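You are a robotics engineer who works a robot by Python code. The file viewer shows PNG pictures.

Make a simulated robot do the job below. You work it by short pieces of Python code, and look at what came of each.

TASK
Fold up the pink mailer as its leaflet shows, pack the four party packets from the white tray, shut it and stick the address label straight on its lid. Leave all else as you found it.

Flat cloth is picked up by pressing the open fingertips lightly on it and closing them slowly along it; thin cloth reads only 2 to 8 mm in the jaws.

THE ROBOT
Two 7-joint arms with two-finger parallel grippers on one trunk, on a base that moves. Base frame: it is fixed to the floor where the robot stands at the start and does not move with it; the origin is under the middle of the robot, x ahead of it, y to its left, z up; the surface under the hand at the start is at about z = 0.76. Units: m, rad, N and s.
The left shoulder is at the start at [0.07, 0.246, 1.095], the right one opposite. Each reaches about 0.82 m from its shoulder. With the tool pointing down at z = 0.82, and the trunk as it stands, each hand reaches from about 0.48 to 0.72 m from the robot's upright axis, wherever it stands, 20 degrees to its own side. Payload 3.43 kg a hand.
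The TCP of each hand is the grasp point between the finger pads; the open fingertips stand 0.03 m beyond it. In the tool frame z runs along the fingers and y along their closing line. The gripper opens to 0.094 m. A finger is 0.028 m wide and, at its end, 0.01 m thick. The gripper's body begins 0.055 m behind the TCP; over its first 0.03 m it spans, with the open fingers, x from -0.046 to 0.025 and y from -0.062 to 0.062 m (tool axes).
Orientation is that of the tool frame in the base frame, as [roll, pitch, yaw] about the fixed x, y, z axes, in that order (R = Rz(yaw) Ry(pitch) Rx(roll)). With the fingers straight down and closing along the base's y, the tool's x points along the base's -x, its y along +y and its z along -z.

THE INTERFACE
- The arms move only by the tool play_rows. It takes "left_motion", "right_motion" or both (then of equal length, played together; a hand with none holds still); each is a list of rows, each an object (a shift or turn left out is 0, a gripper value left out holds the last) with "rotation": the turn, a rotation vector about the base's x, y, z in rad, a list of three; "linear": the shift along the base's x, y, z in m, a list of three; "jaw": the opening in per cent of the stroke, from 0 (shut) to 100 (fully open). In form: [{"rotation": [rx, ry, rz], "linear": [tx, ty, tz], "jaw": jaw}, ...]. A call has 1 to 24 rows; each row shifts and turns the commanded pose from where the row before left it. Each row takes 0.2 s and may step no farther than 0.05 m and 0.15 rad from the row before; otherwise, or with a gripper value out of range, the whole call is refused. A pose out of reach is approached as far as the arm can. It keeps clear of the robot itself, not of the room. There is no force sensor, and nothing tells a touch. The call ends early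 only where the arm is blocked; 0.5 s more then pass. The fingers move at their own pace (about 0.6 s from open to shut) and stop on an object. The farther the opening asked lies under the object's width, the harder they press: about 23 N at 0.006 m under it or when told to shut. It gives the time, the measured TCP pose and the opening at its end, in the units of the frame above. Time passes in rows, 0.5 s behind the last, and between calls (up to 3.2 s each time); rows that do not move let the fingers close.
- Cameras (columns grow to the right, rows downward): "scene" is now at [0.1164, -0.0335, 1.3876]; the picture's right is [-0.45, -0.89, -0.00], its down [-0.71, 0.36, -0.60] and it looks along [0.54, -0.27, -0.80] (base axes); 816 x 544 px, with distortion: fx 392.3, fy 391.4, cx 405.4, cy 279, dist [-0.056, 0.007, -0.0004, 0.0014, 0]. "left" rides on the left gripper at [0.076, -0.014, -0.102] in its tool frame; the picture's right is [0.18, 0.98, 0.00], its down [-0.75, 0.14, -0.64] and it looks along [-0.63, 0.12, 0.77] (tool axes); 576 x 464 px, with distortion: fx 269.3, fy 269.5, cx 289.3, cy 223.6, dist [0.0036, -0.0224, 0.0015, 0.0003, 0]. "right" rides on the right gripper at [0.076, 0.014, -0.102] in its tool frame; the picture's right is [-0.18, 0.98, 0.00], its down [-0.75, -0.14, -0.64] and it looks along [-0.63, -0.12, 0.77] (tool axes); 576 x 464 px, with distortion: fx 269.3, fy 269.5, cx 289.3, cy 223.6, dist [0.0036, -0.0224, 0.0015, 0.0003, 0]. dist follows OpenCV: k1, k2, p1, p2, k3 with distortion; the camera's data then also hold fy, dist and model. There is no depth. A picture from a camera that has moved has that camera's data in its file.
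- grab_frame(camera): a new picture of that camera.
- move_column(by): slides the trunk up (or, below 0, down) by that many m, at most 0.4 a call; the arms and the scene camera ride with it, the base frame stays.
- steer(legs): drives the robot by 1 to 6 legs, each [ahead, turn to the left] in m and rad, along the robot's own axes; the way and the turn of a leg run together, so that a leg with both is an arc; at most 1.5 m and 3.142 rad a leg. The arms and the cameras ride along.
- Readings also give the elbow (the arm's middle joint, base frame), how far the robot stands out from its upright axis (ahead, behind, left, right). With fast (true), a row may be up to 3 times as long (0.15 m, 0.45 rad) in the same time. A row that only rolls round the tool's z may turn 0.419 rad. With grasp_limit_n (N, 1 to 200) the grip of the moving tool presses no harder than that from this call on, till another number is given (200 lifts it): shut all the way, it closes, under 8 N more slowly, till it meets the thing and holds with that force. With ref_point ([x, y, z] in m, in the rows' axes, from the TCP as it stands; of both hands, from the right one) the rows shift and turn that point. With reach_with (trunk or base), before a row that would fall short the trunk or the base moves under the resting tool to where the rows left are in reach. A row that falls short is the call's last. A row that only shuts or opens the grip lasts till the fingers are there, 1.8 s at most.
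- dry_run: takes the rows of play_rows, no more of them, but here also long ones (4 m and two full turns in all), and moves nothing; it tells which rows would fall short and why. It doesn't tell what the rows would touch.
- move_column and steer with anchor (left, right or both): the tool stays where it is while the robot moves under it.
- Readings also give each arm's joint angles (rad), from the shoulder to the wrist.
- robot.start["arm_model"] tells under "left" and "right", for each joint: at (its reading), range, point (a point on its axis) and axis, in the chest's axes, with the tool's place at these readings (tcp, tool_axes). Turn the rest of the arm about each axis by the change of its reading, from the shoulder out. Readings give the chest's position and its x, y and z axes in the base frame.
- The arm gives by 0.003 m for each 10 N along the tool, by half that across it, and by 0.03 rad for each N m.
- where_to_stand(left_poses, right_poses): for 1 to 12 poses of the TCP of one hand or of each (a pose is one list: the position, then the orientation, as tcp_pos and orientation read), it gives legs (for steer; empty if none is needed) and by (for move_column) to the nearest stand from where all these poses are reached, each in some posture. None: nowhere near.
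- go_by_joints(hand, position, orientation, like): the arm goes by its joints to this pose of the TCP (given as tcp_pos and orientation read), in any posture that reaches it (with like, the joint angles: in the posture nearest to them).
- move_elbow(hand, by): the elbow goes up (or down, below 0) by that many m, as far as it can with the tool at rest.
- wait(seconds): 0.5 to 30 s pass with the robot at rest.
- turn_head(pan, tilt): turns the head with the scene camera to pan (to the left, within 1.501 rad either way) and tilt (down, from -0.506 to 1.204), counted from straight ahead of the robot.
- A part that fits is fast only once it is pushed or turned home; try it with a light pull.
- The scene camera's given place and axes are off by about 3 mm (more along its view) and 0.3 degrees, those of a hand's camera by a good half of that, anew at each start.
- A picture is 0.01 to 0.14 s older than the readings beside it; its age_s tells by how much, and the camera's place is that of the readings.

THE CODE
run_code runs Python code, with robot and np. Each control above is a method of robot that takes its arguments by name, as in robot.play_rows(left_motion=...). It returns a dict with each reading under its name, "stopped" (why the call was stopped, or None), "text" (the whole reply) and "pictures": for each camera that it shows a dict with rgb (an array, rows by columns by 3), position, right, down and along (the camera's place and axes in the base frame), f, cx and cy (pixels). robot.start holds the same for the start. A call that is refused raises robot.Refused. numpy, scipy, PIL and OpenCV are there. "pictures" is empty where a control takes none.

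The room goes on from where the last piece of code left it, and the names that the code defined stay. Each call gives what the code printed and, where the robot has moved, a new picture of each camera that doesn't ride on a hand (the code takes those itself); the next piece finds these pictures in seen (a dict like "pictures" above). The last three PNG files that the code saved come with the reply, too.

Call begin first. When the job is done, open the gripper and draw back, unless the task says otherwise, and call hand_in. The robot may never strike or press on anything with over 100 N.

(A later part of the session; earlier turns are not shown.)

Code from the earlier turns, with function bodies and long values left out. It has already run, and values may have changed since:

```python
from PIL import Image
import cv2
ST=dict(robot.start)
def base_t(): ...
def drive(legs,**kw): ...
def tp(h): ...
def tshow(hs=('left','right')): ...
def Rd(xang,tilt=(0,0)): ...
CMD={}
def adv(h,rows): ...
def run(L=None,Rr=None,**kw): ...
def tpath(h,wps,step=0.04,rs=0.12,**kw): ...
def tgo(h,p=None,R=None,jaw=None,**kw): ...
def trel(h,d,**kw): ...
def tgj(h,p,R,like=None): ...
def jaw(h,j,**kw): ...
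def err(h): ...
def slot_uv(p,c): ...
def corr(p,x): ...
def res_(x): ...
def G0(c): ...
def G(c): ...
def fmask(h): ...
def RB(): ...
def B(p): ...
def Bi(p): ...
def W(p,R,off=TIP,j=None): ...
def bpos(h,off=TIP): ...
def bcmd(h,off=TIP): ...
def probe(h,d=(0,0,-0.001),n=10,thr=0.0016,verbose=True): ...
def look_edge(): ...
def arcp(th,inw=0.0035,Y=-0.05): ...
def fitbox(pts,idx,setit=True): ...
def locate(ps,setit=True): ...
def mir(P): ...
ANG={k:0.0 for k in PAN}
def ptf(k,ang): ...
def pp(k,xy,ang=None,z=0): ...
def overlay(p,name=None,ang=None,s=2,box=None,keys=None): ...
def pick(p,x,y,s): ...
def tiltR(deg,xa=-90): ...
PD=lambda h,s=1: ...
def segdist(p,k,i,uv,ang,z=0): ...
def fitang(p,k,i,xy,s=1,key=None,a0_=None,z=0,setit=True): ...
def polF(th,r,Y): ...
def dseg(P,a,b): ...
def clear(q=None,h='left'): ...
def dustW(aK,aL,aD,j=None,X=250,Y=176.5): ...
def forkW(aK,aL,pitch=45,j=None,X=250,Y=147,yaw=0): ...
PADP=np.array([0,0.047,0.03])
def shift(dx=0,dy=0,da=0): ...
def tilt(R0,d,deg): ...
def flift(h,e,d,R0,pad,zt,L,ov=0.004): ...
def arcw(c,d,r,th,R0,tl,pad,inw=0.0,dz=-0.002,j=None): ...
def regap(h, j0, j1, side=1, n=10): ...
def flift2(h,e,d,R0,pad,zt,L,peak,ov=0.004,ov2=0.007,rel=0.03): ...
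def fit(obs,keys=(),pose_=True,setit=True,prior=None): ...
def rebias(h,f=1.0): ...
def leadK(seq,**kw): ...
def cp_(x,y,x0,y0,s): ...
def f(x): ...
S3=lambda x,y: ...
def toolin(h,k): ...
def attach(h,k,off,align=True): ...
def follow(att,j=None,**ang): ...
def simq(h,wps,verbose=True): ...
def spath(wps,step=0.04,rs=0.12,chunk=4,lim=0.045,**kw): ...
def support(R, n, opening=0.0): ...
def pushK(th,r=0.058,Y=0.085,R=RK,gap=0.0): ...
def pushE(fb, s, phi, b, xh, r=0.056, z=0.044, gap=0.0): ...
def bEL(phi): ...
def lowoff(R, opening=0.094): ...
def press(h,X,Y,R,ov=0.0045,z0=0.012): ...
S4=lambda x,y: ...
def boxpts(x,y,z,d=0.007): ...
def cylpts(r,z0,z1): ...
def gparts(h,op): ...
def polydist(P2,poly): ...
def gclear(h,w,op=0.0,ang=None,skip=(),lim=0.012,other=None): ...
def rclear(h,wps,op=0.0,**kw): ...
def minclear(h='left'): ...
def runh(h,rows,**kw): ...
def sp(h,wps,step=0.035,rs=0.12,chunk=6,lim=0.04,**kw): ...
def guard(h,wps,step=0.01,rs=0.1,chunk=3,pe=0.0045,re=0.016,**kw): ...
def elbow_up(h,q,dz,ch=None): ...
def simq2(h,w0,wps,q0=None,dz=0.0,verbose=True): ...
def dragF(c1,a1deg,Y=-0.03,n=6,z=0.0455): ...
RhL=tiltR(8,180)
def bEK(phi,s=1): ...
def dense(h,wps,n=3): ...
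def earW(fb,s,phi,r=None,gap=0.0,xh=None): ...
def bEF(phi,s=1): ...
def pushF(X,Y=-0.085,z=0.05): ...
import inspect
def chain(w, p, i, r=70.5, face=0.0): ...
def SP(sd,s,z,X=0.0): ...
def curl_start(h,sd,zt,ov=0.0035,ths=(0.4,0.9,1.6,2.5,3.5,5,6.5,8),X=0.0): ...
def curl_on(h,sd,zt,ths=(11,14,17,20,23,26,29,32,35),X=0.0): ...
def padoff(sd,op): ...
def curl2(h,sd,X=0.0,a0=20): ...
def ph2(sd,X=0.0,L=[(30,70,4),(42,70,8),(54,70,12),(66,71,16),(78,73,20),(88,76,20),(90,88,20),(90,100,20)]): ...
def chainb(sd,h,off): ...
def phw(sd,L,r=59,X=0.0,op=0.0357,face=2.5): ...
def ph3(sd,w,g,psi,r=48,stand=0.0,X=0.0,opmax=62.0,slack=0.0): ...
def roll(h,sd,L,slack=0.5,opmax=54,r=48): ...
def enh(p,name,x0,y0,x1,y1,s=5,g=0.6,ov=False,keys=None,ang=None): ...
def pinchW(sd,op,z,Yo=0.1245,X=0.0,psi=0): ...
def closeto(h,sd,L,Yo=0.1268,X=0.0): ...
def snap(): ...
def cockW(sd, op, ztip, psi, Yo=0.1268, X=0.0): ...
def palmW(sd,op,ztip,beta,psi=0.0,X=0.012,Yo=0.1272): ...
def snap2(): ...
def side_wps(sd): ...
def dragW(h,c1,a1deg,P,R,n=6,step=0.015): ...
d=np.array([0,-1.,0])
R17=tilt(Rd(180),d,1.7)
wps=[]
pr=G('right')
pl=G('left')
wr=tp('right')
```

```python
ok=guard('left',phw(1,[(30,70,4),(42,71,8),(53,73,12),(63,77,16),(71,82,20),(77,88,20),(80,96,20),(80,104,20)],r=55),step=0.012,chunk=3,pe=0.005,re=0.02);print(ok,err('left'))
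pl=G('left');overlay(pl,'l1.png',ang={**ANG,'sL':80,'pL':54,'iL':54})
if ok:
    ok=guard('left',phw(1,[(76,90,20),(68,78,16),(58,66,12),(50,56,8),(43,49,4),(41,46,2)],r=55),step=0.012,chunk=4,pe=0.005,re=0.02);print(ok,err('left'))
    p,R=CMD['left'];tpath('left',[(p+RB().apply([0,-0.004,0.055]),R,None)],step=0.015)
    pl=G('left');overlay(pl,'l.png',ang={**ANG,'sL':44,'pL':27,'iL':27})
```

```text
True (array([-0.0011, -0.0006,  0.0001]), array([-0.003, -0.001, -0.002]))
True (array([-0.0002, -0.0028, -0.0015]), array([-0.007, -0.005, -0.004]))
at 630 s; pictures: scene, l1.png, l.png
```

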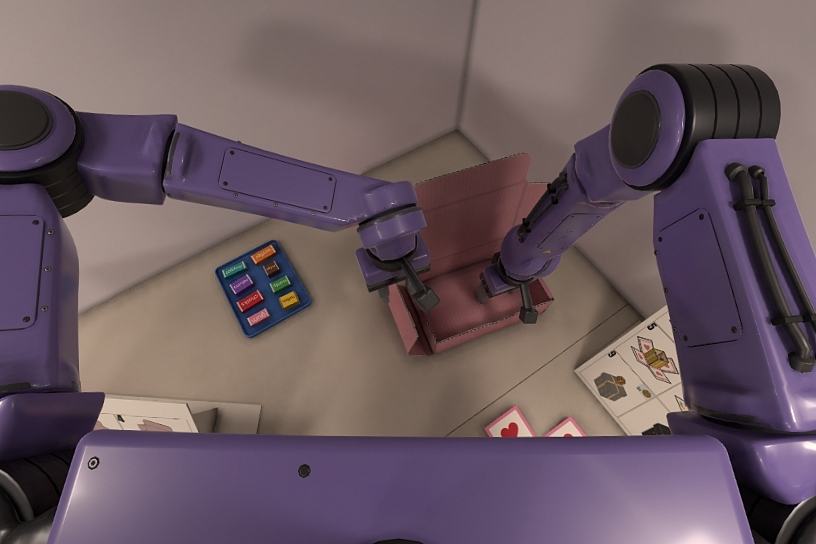

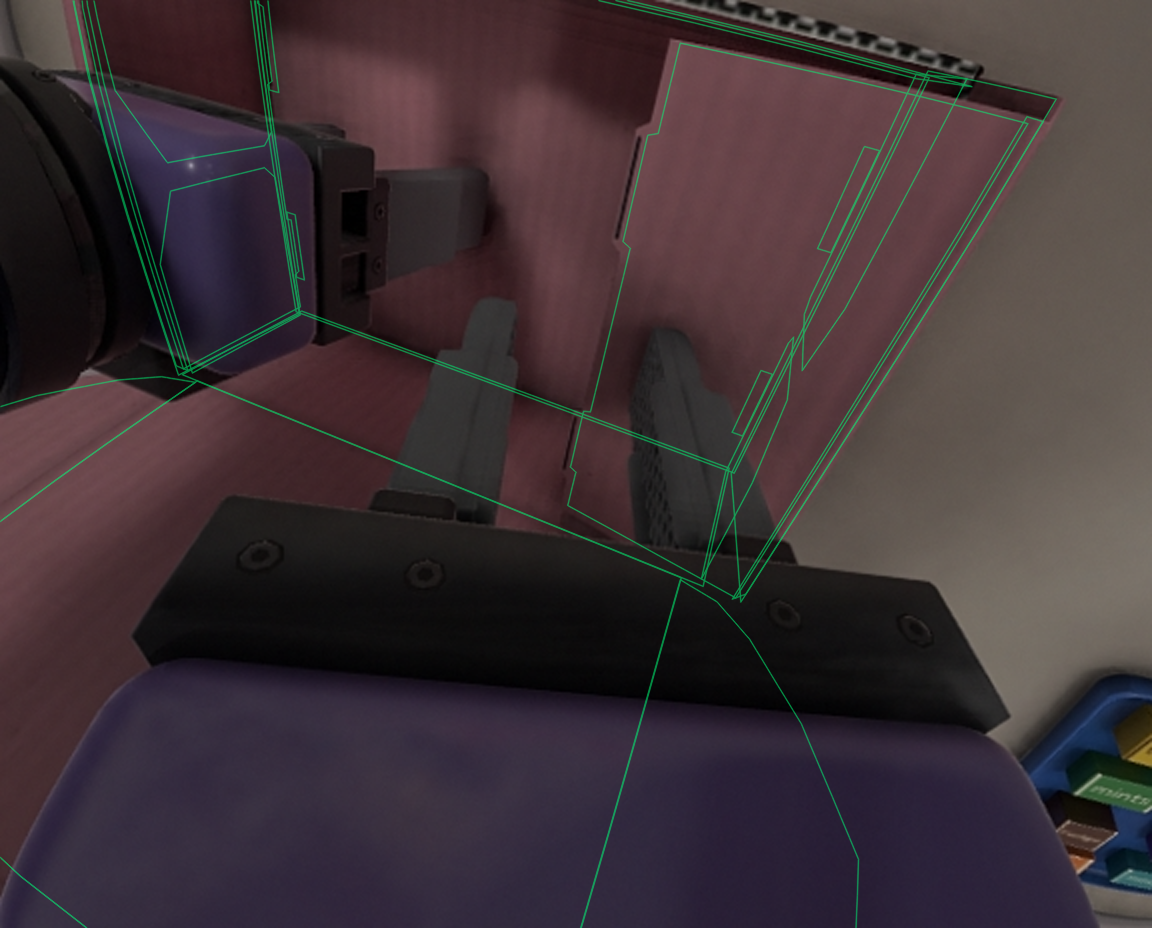

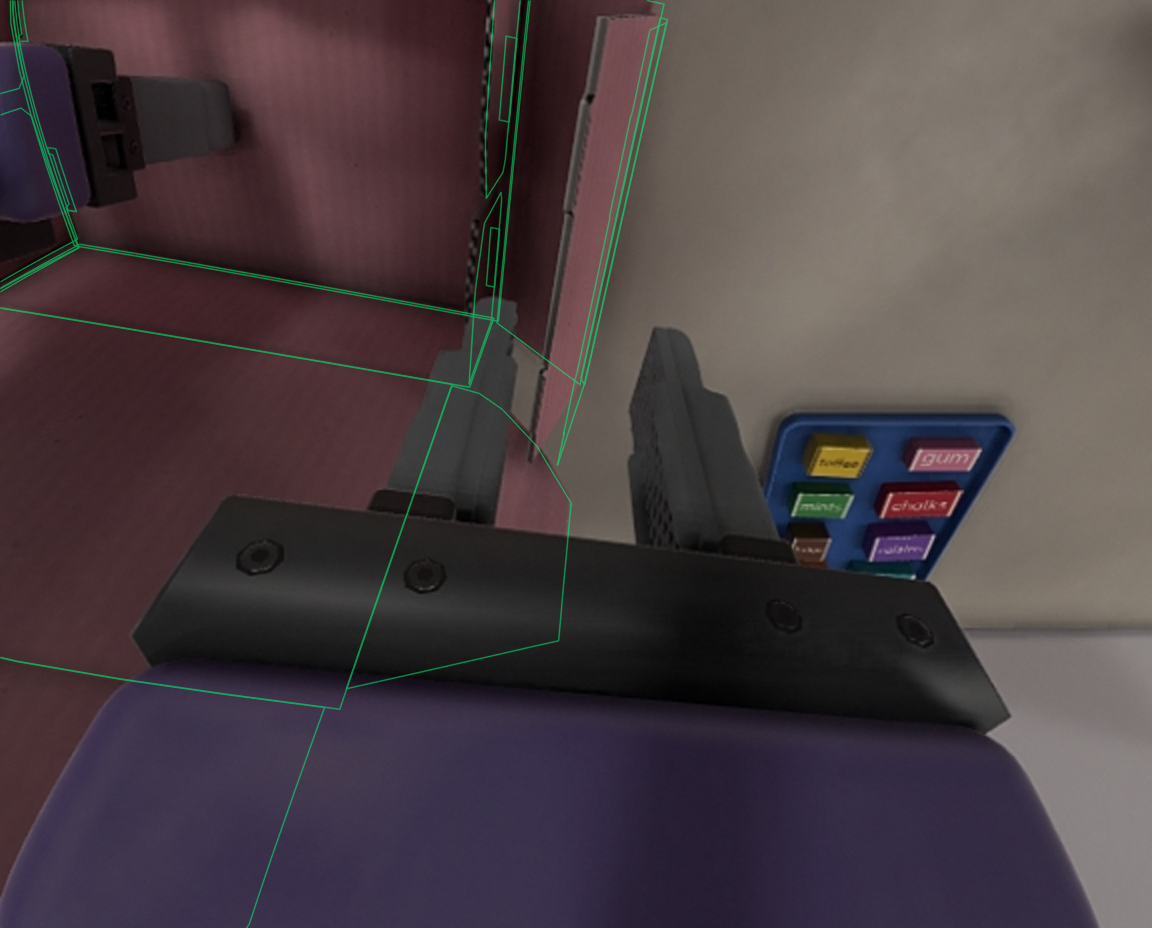

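```python
w0,op,_,_=ph3(1,44,56,15,stand=14,opmax=54)
sp('left',[(w0[0]+[0,0,0.05],w0[1],54/0.94),w0],step=0.03)
wps=[ph3(1,w,g,psi,opmax=54,slack=3.0)[0] for w,g,psi in [(45,58,15),(52,62,19),(60,68,23),(68,77,26),(74,86,28),(79,94,28),(83,99,26),(87,105,23)]]
ok=guard('left',wps,step=0.012,chunk=3,pe=0.006,re=0.02);print(ok,err('left'))
pl=G('left');overlay(pl,'l1.png',ang={**ANG,'sL':86,'pL':52.5,'iL':52.5})
if ok:
    roll('left',1,[(88,118,18),(88.5,127,14.5),(88.5,135,11.5),(88.5,142,9),(89,149,6.5)],slack=2.0)
    pl=G('left');overlay(pl,'l.png',ang={**ANG,'sL':89,'pL':74.5,'iL':74.5})
```

```text
True (array([-0.0007,  0.0001, -0.0002]), array([-0.006, -0.004,  0.003]))
(array([-0.0023,  0.0001,  0.0007]), array([-0.006, -0.003,  0.003])) 35.0
left tcp [ 0.5939 -0.6081  0.8254] x [-0.98  0.21 -0.  ] z [-0.02 -0.12 -0.99] open 0.0332 q [1.47, 0.16, 1.03, 1.61, 1.09, 1.08, -1.51] elb [ 0.72 -0.33  1.19]
at 639 s; pictures: scene, l1.png, l.png
```

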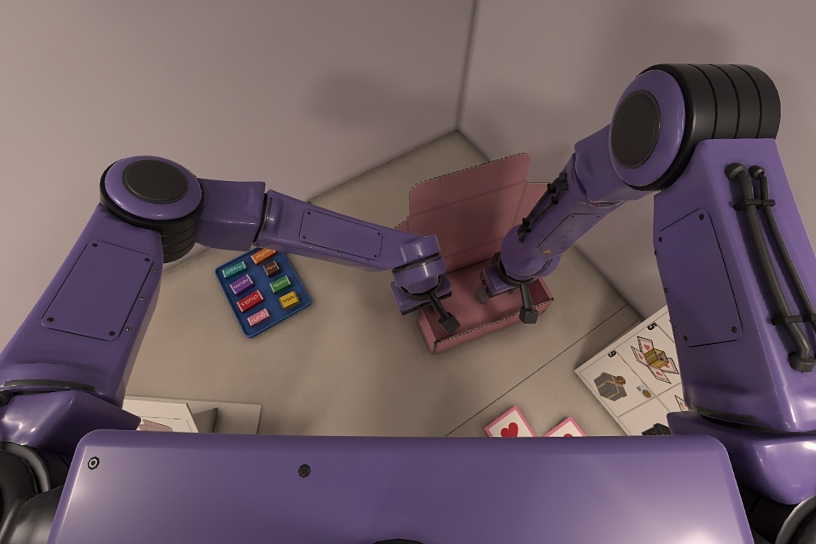

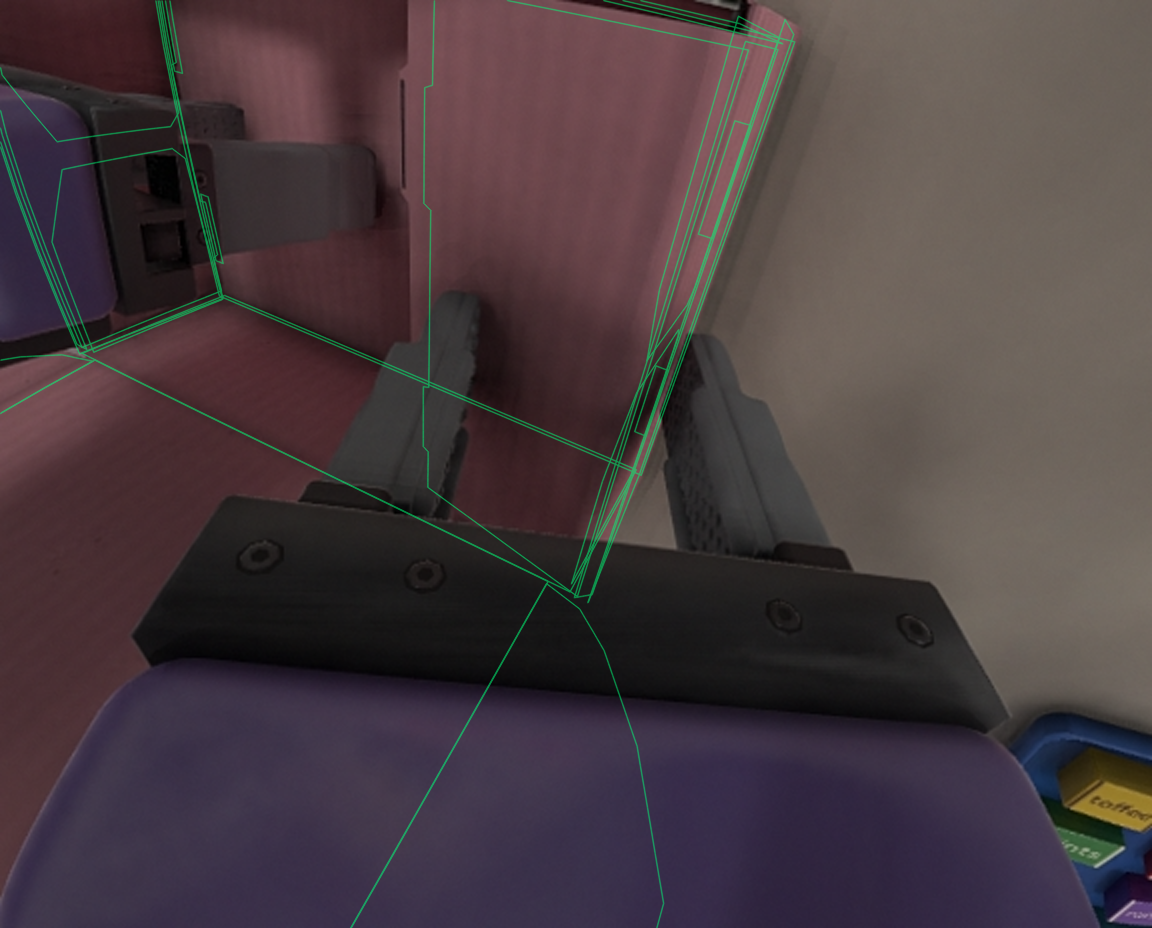

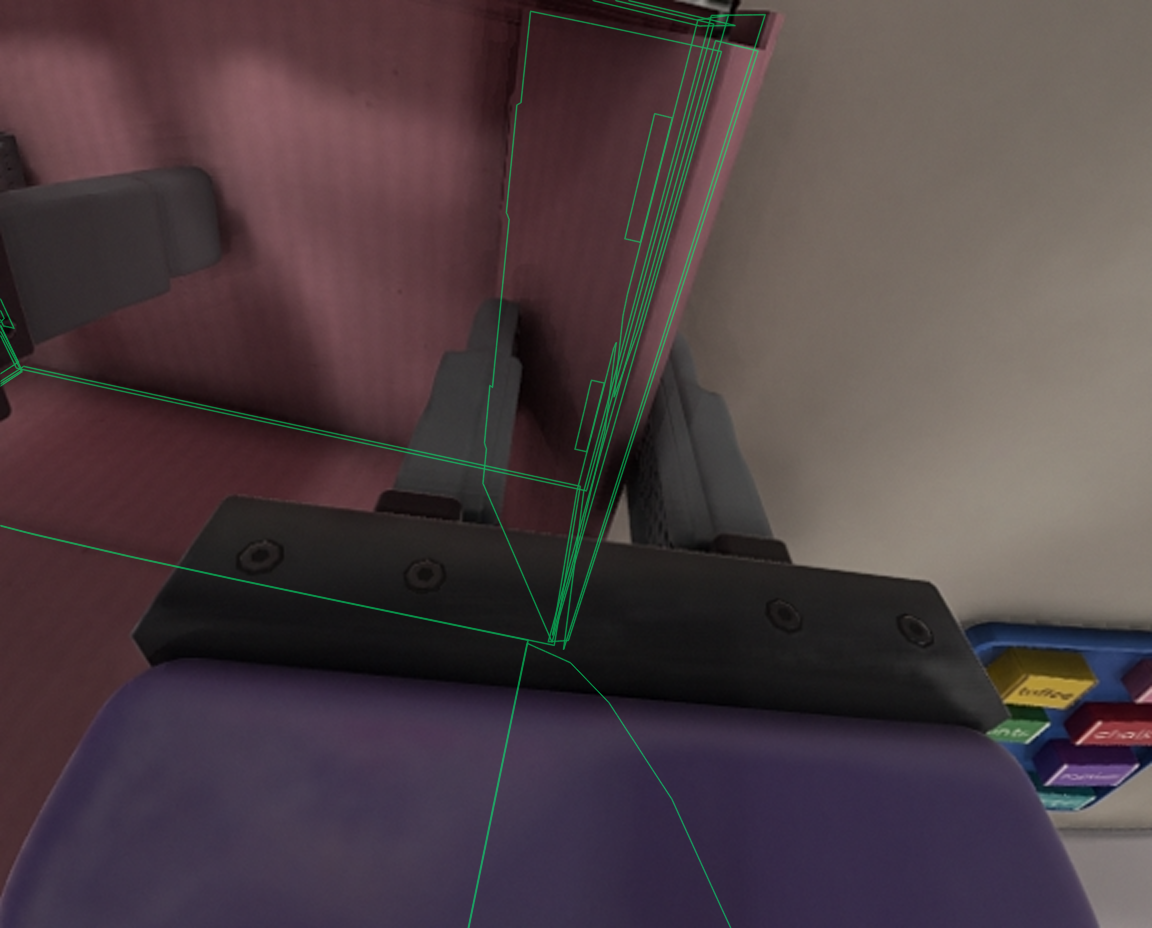

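```python
roll('left',1,[(89,155,4),(89,161,2),(89.5,166,0.5)],slack=2.2)
tpath('left',[pinchW(1,0.022,0.007,Yo=0.1272)],step=0.006)
closeto('left',1,[(0.018,0.007,0),(0.0148,0.007,0),(0.0,0.007,0)],Yo=0.1268)
ANG.update(sL=90,pL=90,iL=90)
pl=G('left');overlay(pl,'l1.png')
pr=G('right');enh(pr,'c.png',476,130,576,270,s=6)
print(bpos('left').round(4))
```

```text
(array([-0.0005,  0.0011, -0.0004]), array([-0.007, -0.004,  0.001])) 22.2
left tcp [ 0.5963 -0.6041  0.8193] x [-0.98  0.21 -0.  ] z [ 0.   -0.02 -1.  ] open 0.0188 q [1.47, 0.09, 1.01, 1.54, 1.15, 1.17, -1.58] elb [ 0.71 -0.34  1.19]
left tcp [ 0.5965 -0.6009  0.7984] x [-0.98  0.21 -0.01] z [ 0.01 -0.   -1.  ] open 0.0128 q [1.43, 0.07, 0.99, 1.49, 1.14, 1.15, -1.59] elb [ 0.71 -0.35  1.18]
(array([-0.0014, -0.0002, -0.0013]), array([-0.001, -0.006, -0.   ])) [-0.0011  0.1198  0.0057]
[-0.0011  0.1198  0.0057]
at 644 s; pictures: scene, l1.png, c.png
```

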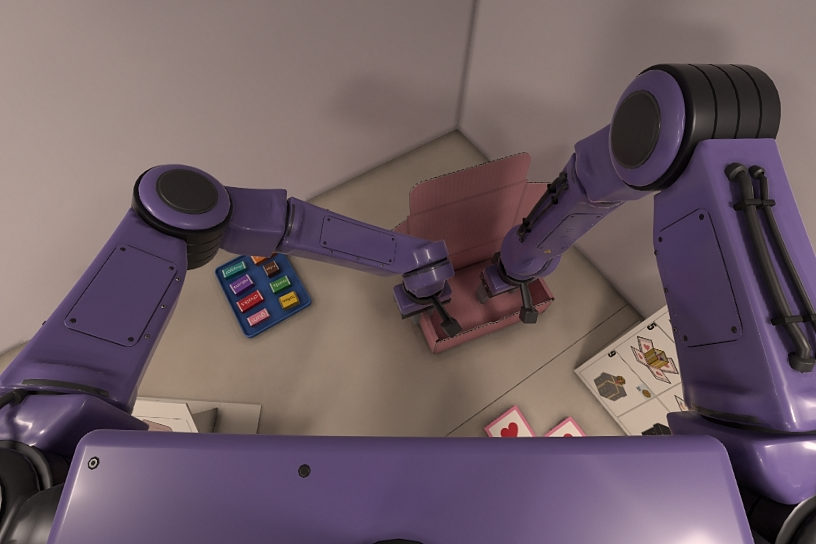

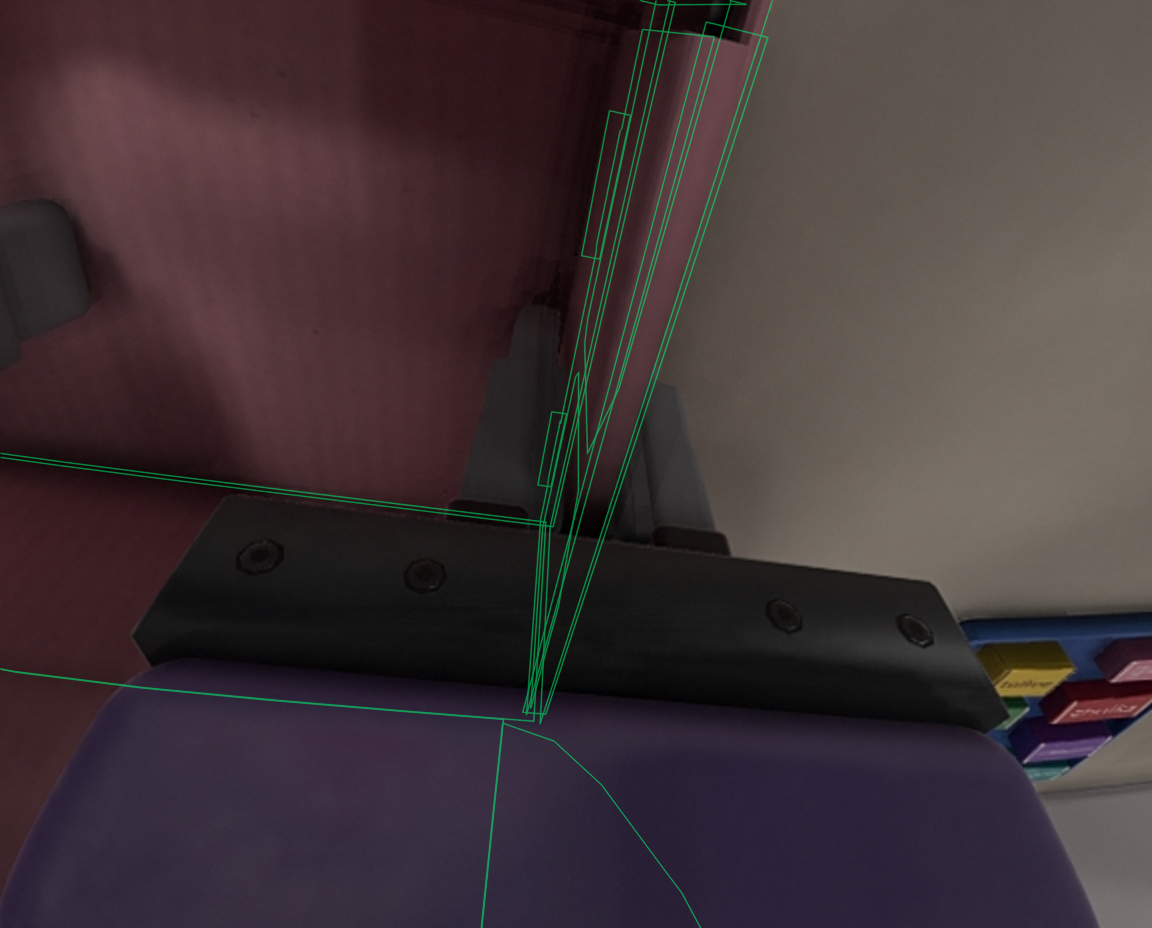

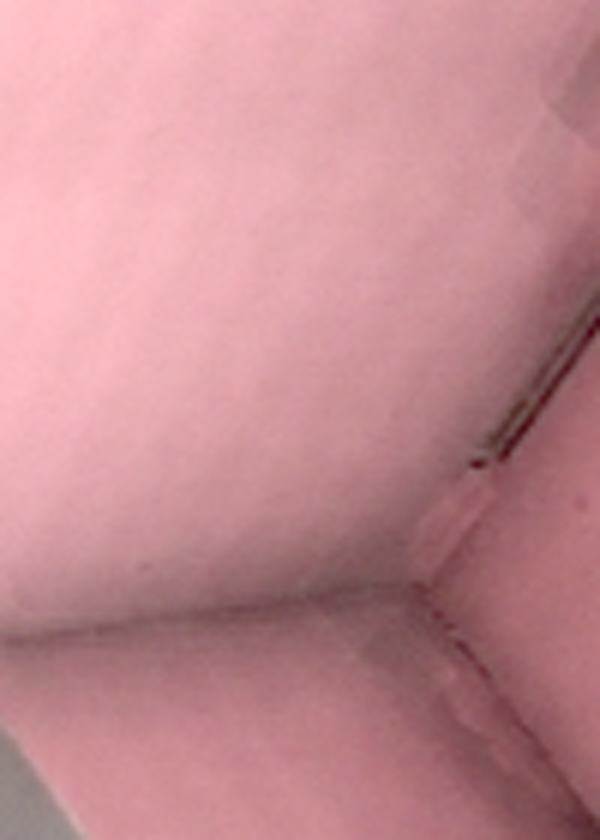

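```python
Yo=0.1262
jaw('left',21/0.94)
wps=[palmW(1,0.02,0.012,0,X=0.0,Yo=Yo),palmW(1,0.02,0.02,10,X=0.005,Yo=Yo),palmW(1,0.02,0.024,20,X=0.01,Yo=Yo),palmW(1,0.02,0.026,32,-2,Yo=Yo)]
ok=guard('left',wps,step=0.01,rs=0.06,chunk=4,pe=0.006,re=0.02);print(ok,err('left'))
assert ok
tpath('left',[palmW(1,0.017,0.025,32,-2,Yo=Yo)]);jaw('left',17/0.94)
tpath('left',[palmW(1,0.0135,0.023,32,-2,Yo=Yo)]);jaw('left',0,grasp_limit_n=9)
ims=[];imr=[]
def snapL():
    pr=G('right');c=pr['rgb'][160:250,506:576].astype(float);c=(255*np.clip(c/np.percentile(c,99.5),0,1)**0.6).astype(np.uint8);ims.append(cv2.resize(c,None,fx=6,fy=6,interpolation=cv2.INTER_CUBIC))
    pl=G('left');c=pl['rgb'][130:290,270:390].astype(float);c=(255*np.clip(c/np.percentile(c,99.5),0,1)**0.6).astype(np.uint8);imr.append(cv2.resize(c,None,fx=3.5,fy=3.5,interpolation=cv2.INTER_CUBIC))
print(ST['left_opening'],err('left'),bpos('left').round(4));snapL()
for i in range(3):
    trel('left',[0,0,-0.004],step=0.002);e=err('left');print(ST['left_opening'],e,bpos('left').round(4));snapL()
    if e[0][2]>0.0095: break
Image.fromarray(np.vstack([np.hstack(ims),np.hstack(imr)])).save('c.png')
```

```text
True (array([-0.0016, -0.0013, -0.0007]), array([-0.007, -0.003,  0.   ]))
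0.0141 (array([-0.003 , -0.0016, -0.0027]), array([-0.007, -0.   , -0.002])) [0.0094 0.119  0.0201]
0.0141 (array([-0.0025, -0.0006,  0.0023]), array([-0.006,  0.003,  0.001])) [0.0097 0.1201 0.021 ]
0.0141 (array([-0.0021, -0.0002,  0.0019]), array([-0.009,  0.   , -0.003])) [0.0101 0.1205 0.0167]
0.014 (array([-0.0025, -0.002 ,  0.0047]), array([-0.011,  0.008, -0.003])) [0.0098 0.1186 0.0154]
at 654 s; pictures: scene, c.png
```

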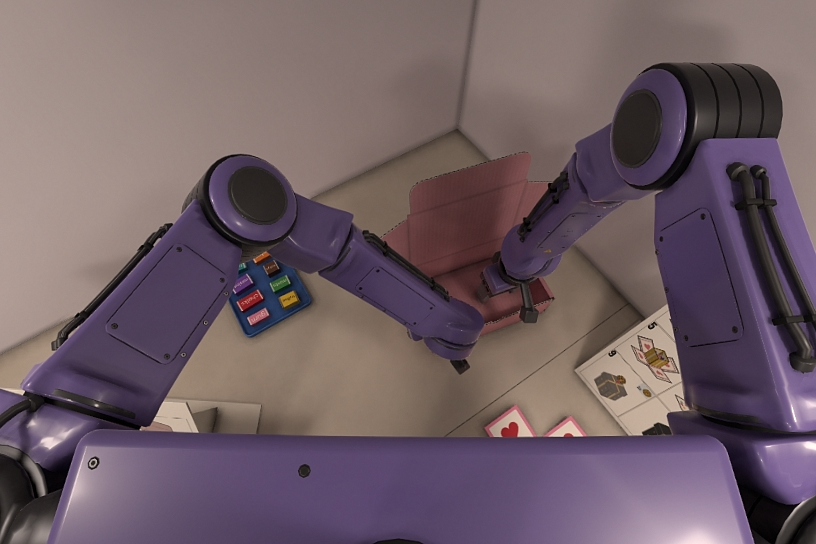

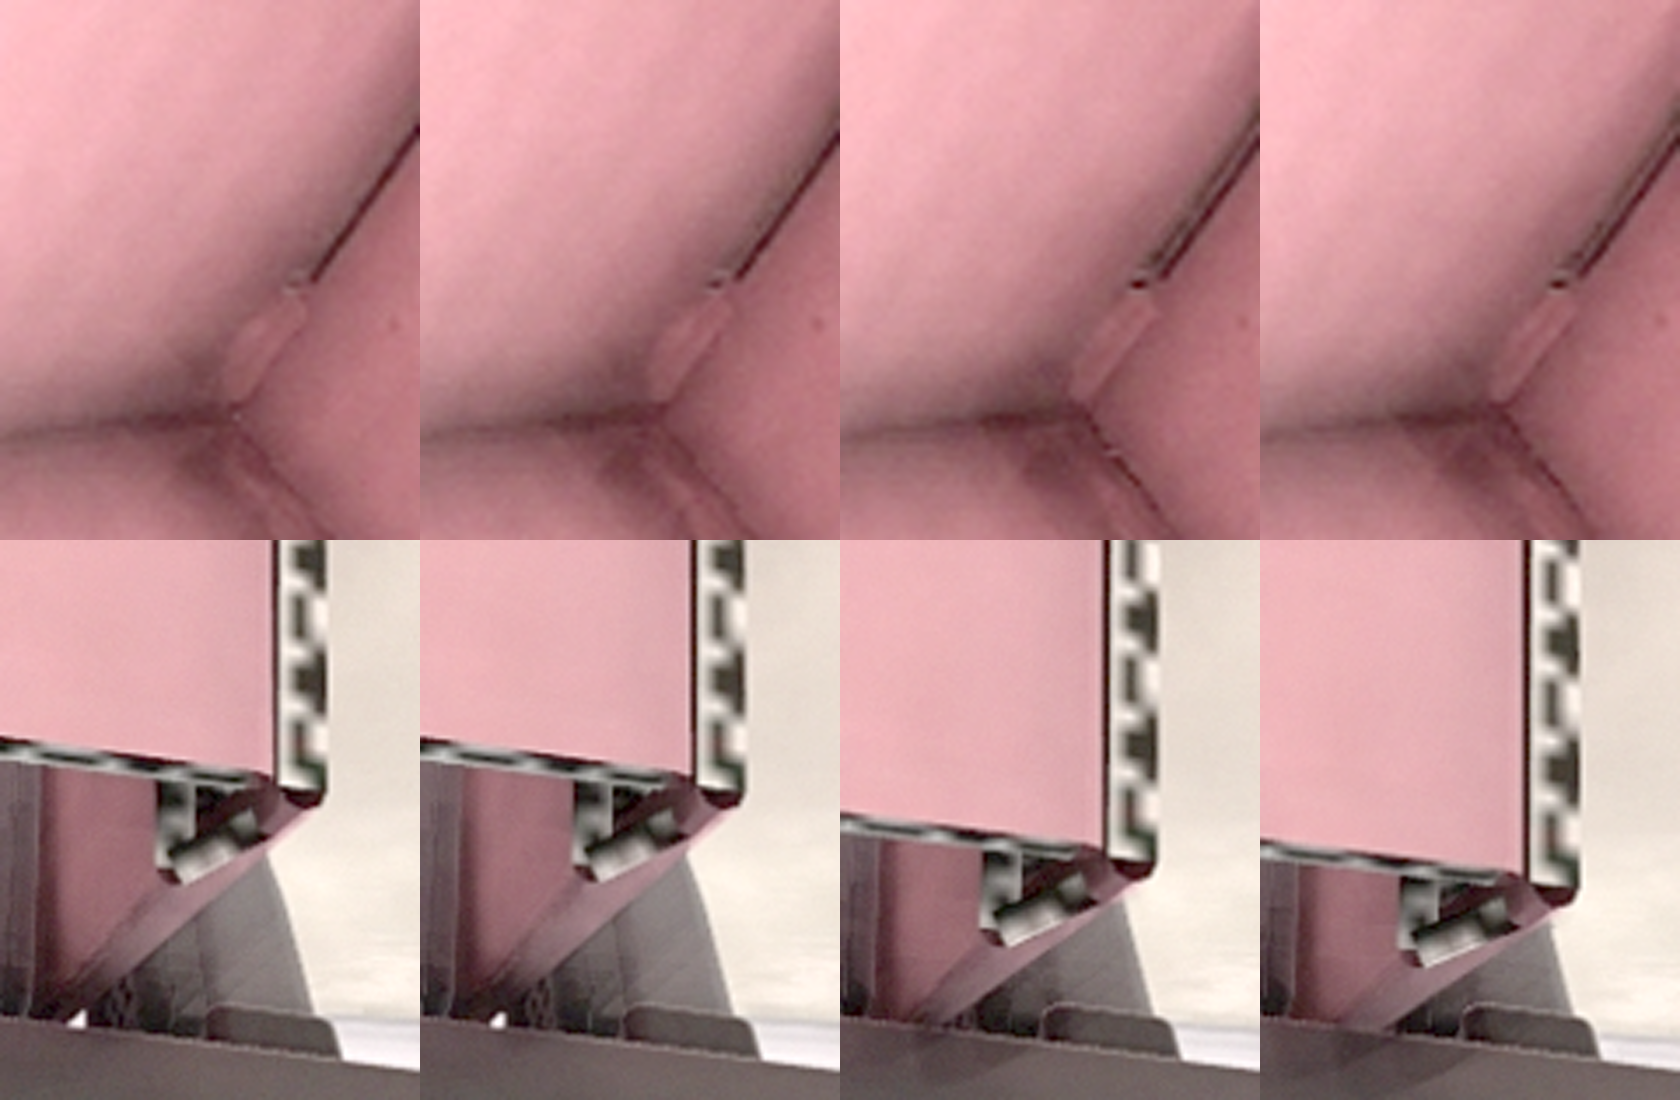

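```python
ims=[];imr=[]
for i in range(4):
    trel('left',[0,0,-0.0033],step=0.0017);e=err('left');print(ST['left_opening'],e,bpos('left').round(4));snapL()
    if e[0][2]>0.0125: break
Image.fromarray(np.vstack([np.hstack(ims),np.hstack(imr)])).save('c.png')
```

```text
0.0142 (array([-0.0021, -0.0016,  0.0064]), array([-0.01 ,  0.011, -0.   ])) [0.0101 0.1191 0.0137]
0.014 (array([-0.0021, -0.002 ,  0.008 ]), array([-0.013,  0.02 ,  0.002])) [0.0099 0.1186 0.0119]
0.014 (array([-0.0038, -0.0015,  0.0106]), array([-0.011,  0.03 ,  0.001])) [0.0079 0.1187 0.011 ]
0.0141 (array([-0.0043, -0.0021,  0.0128]), array([-0.009,  0.039, -0.002])) [0.0073 0.118  0.0098]
at 657 s; pictures: scene, c.png
```

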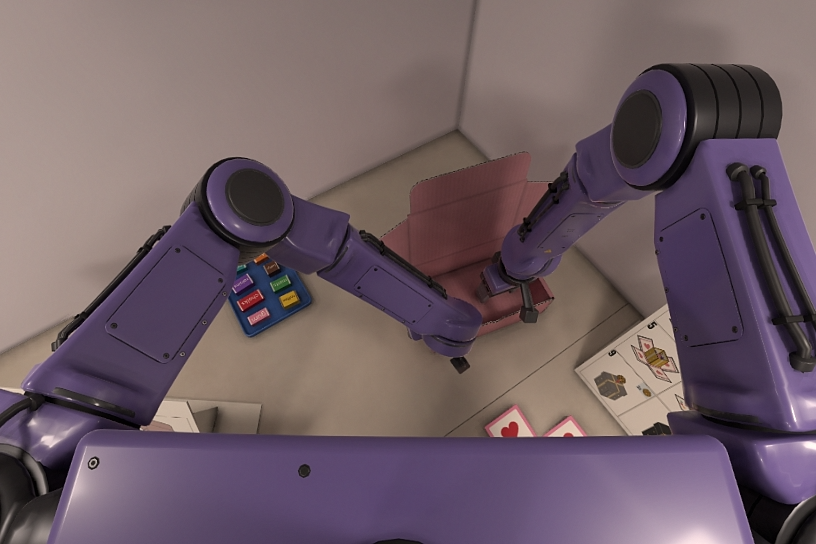

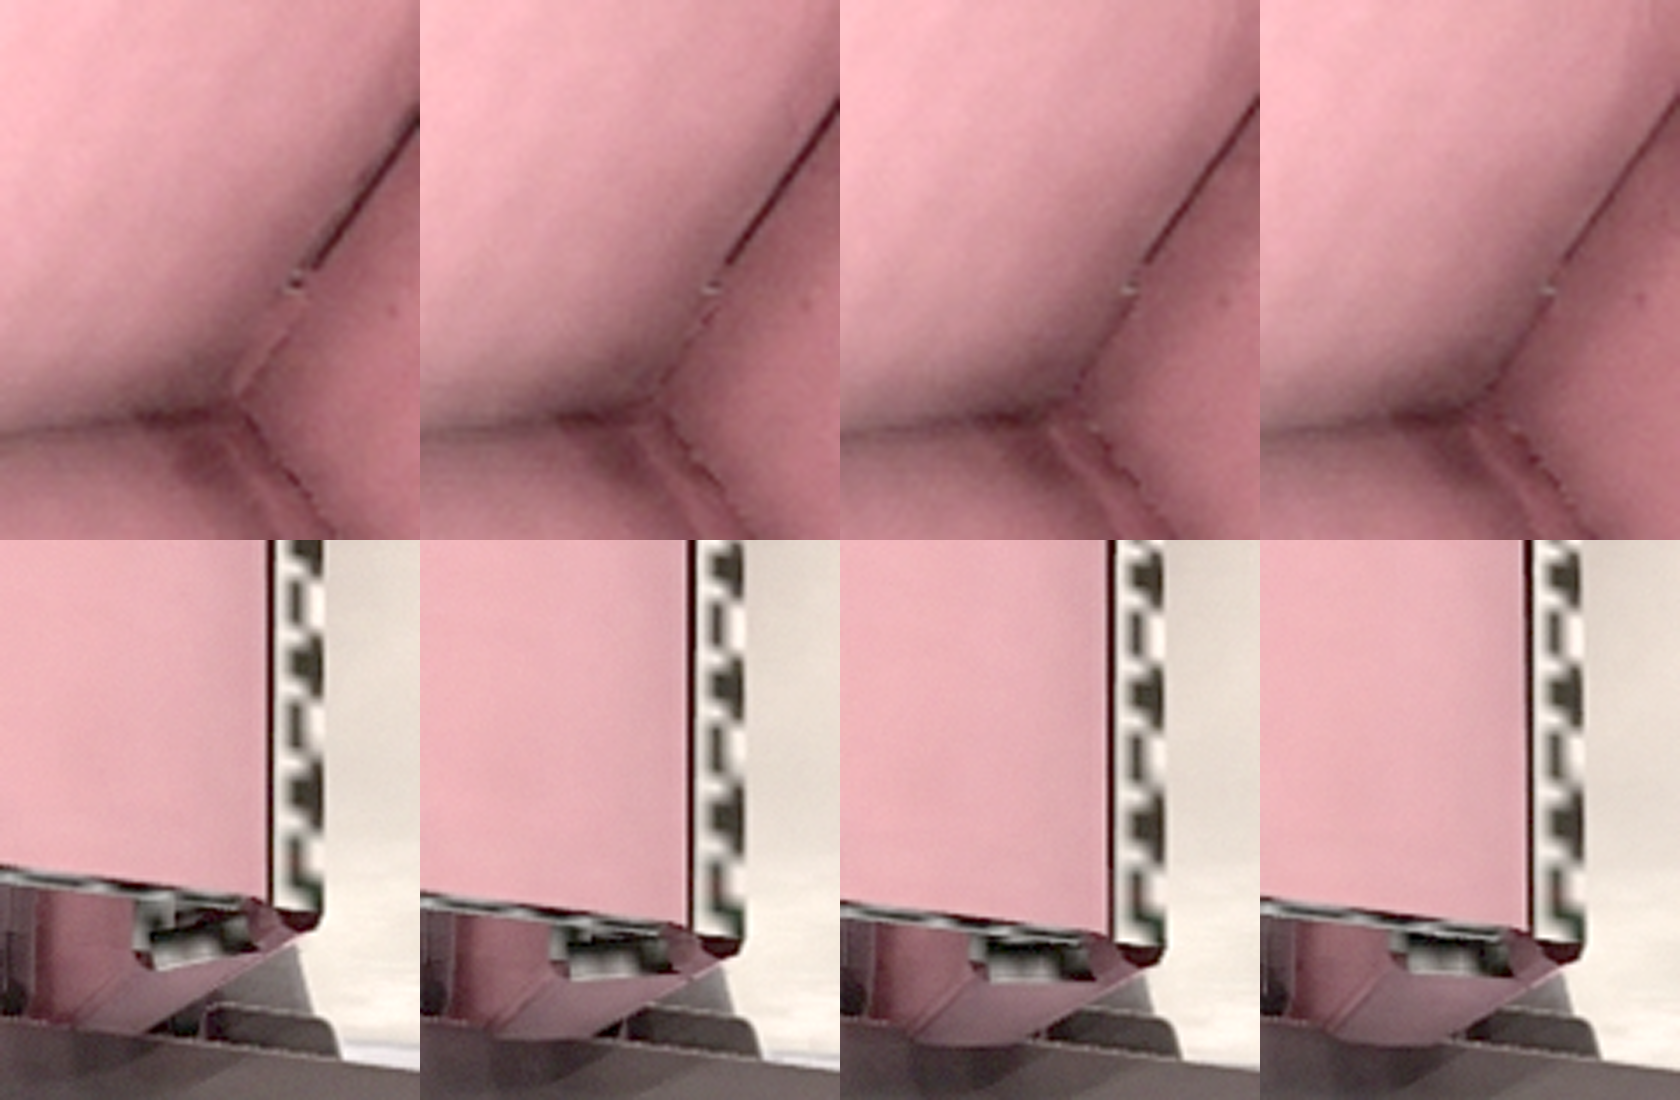

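```python
ims=[];imr=[]
trel('left',[0,0,-0.0012],step=0.0015);print(err('left'));snapL()
jaw('left',24/0.94,grasp_limit_n=200);print(ST['left_opening'],err('left'),bpos('left').round(4));snapL()
trel('left',[0,0,0.012],step=0.002);snapL()
trel('left',[0,0,0.012],step=0.003);jaw('left',45/0.94);print(ST['left_opening'],err('left'),bpos('left').round(4));snapL()
Image.fromarray(np.vstack([np.hstack(ims),np.hstack(imr)])).save('c.png')
p,R=CMD['left'];sp('left',[(p+[0,0,0.075],R,None),W([-0.02,0.12,0.13],Rd(180))],step=0.025)
pl=G('left');overlay(pl,'l.png');None
```

```text
(array([-0.0045, -0.002 ,  0.0136]), array([-0.007,  0.045,  0.002]))
0.0238 (array([-0.004 , -0.002 ,  0.0127]), array([-0.004,  0.052, -0.003])) [0.0072 0.1182 0.0083]
0.0449 (array([-0.0028,  0.0001, -0.0011]), array([-0.005, -0.005, -0.001])) [0.0094 0.1208 0.0194]
at 665 s; pictures: scene, c.png, l.png
```

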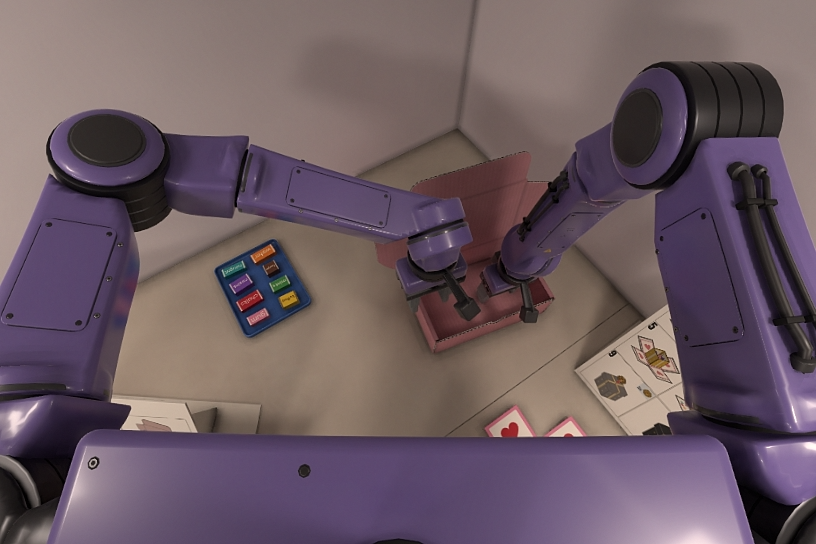

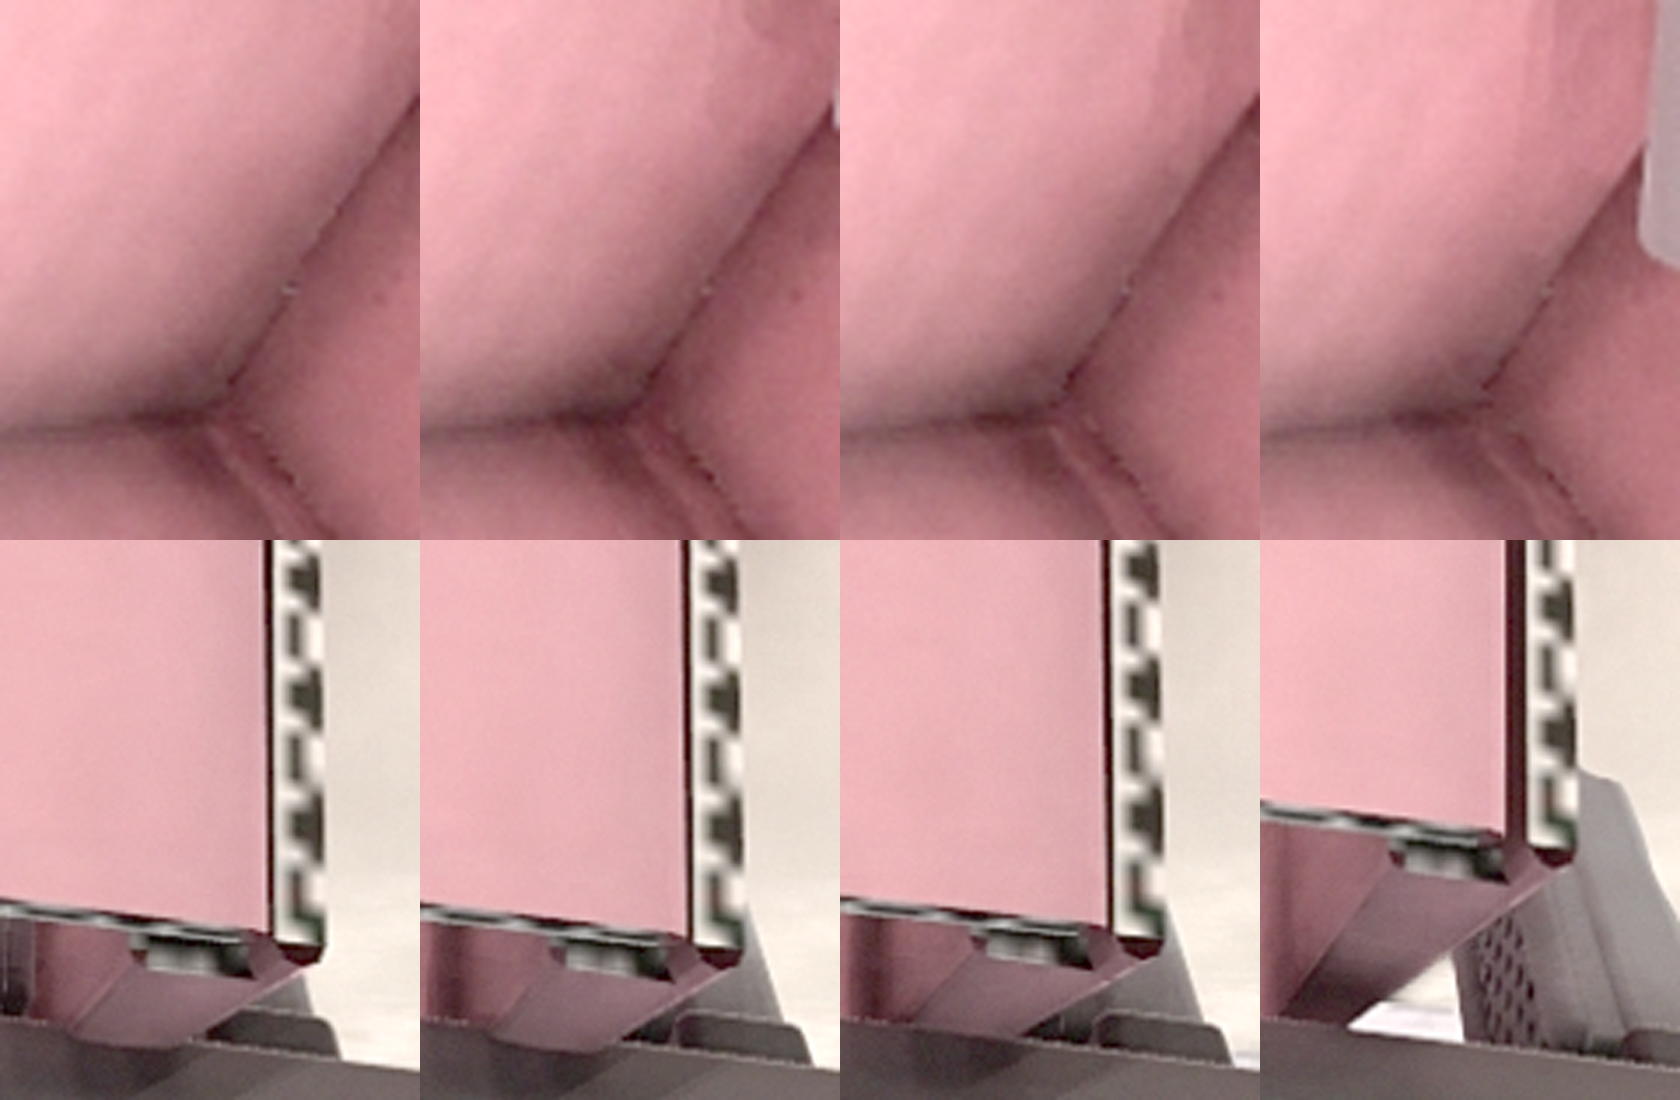

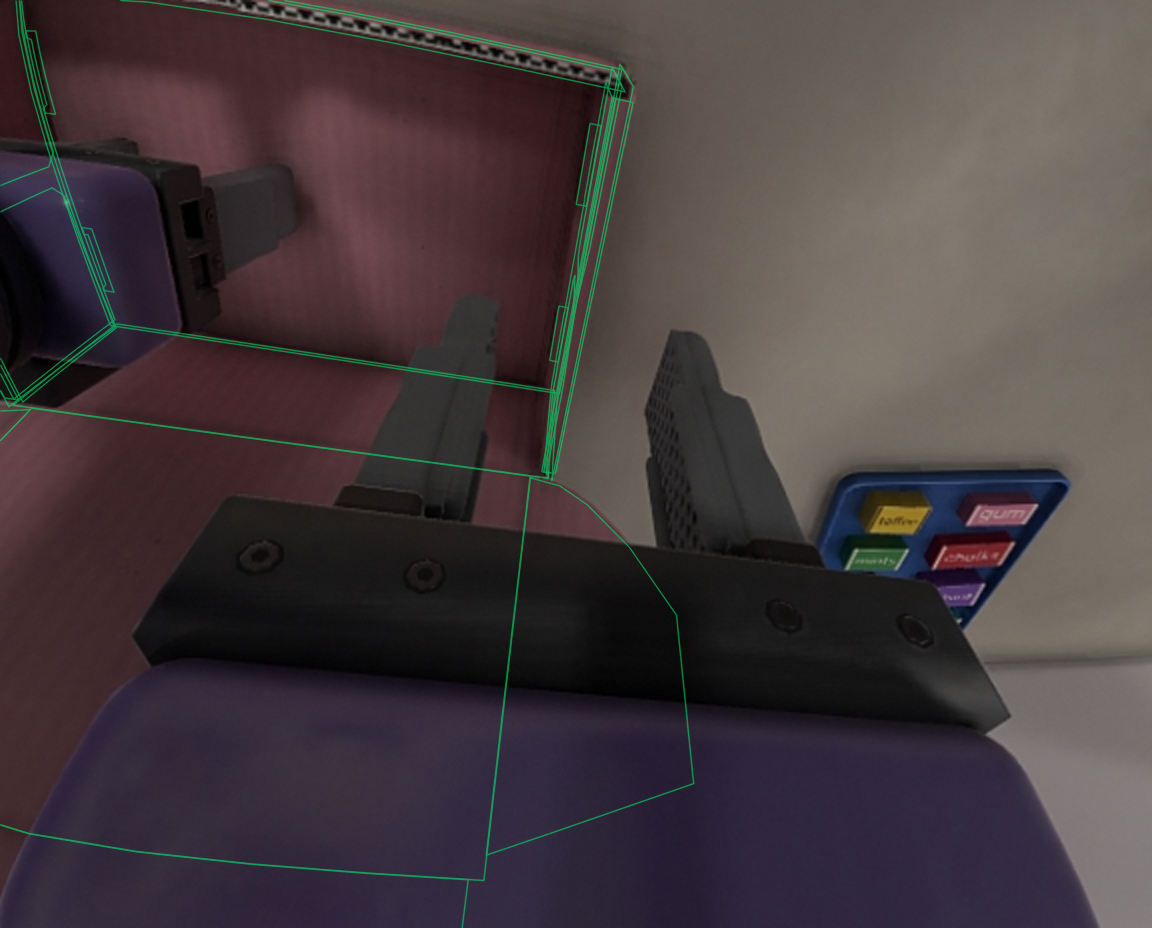

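```python
ANG.update(sL=89.6)
off=lowoff(RhL)
tpath('right',[W([-0.013,-0.056,0.02],RhL,off)],step=0.01)
sp('right',[W([-0.02,-0.056,0.11],RhL,off),W([-0.04,-0.10,0.15],Rd(180),j=100)],step=0.03)
sp('left',[W([-0.04,0.14,0.15],Rd(180),j=100)],step=0.03)
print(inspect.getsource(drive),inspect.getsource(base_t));print(base_t())
ps=G('scene');overlay(ps,'s.png',s=3,box=(350,130,620,400))
drive([[-0.36,0]]);print(base_t());tshow()
```

```text
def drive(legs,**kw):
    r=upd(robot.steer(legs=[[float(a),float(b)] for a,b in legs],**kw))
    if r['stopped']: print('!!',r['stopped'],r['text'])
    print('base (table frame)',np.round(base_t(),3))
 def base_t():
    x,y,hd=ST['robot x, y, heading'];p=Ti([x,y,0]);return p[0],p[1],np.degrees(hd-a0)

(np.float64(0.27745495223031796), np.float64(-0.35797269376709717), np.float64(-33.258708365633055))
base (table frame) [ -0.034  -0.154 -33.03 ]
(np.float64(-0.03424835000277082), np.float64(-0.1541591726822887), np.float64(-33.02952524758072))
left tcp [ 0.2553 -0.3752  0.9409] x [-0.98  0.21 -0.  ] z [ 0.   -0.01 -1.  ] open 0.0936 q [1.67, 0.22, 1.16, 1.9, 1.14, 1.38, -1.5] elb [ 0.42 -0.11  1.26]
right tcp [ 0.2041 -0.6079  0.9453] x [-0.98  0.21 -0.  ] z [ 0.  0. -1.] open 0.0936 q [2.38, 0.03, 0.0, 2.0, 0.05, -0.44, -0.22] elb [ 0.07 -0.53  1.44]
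at 673 s; pictures: scene, s.png
```

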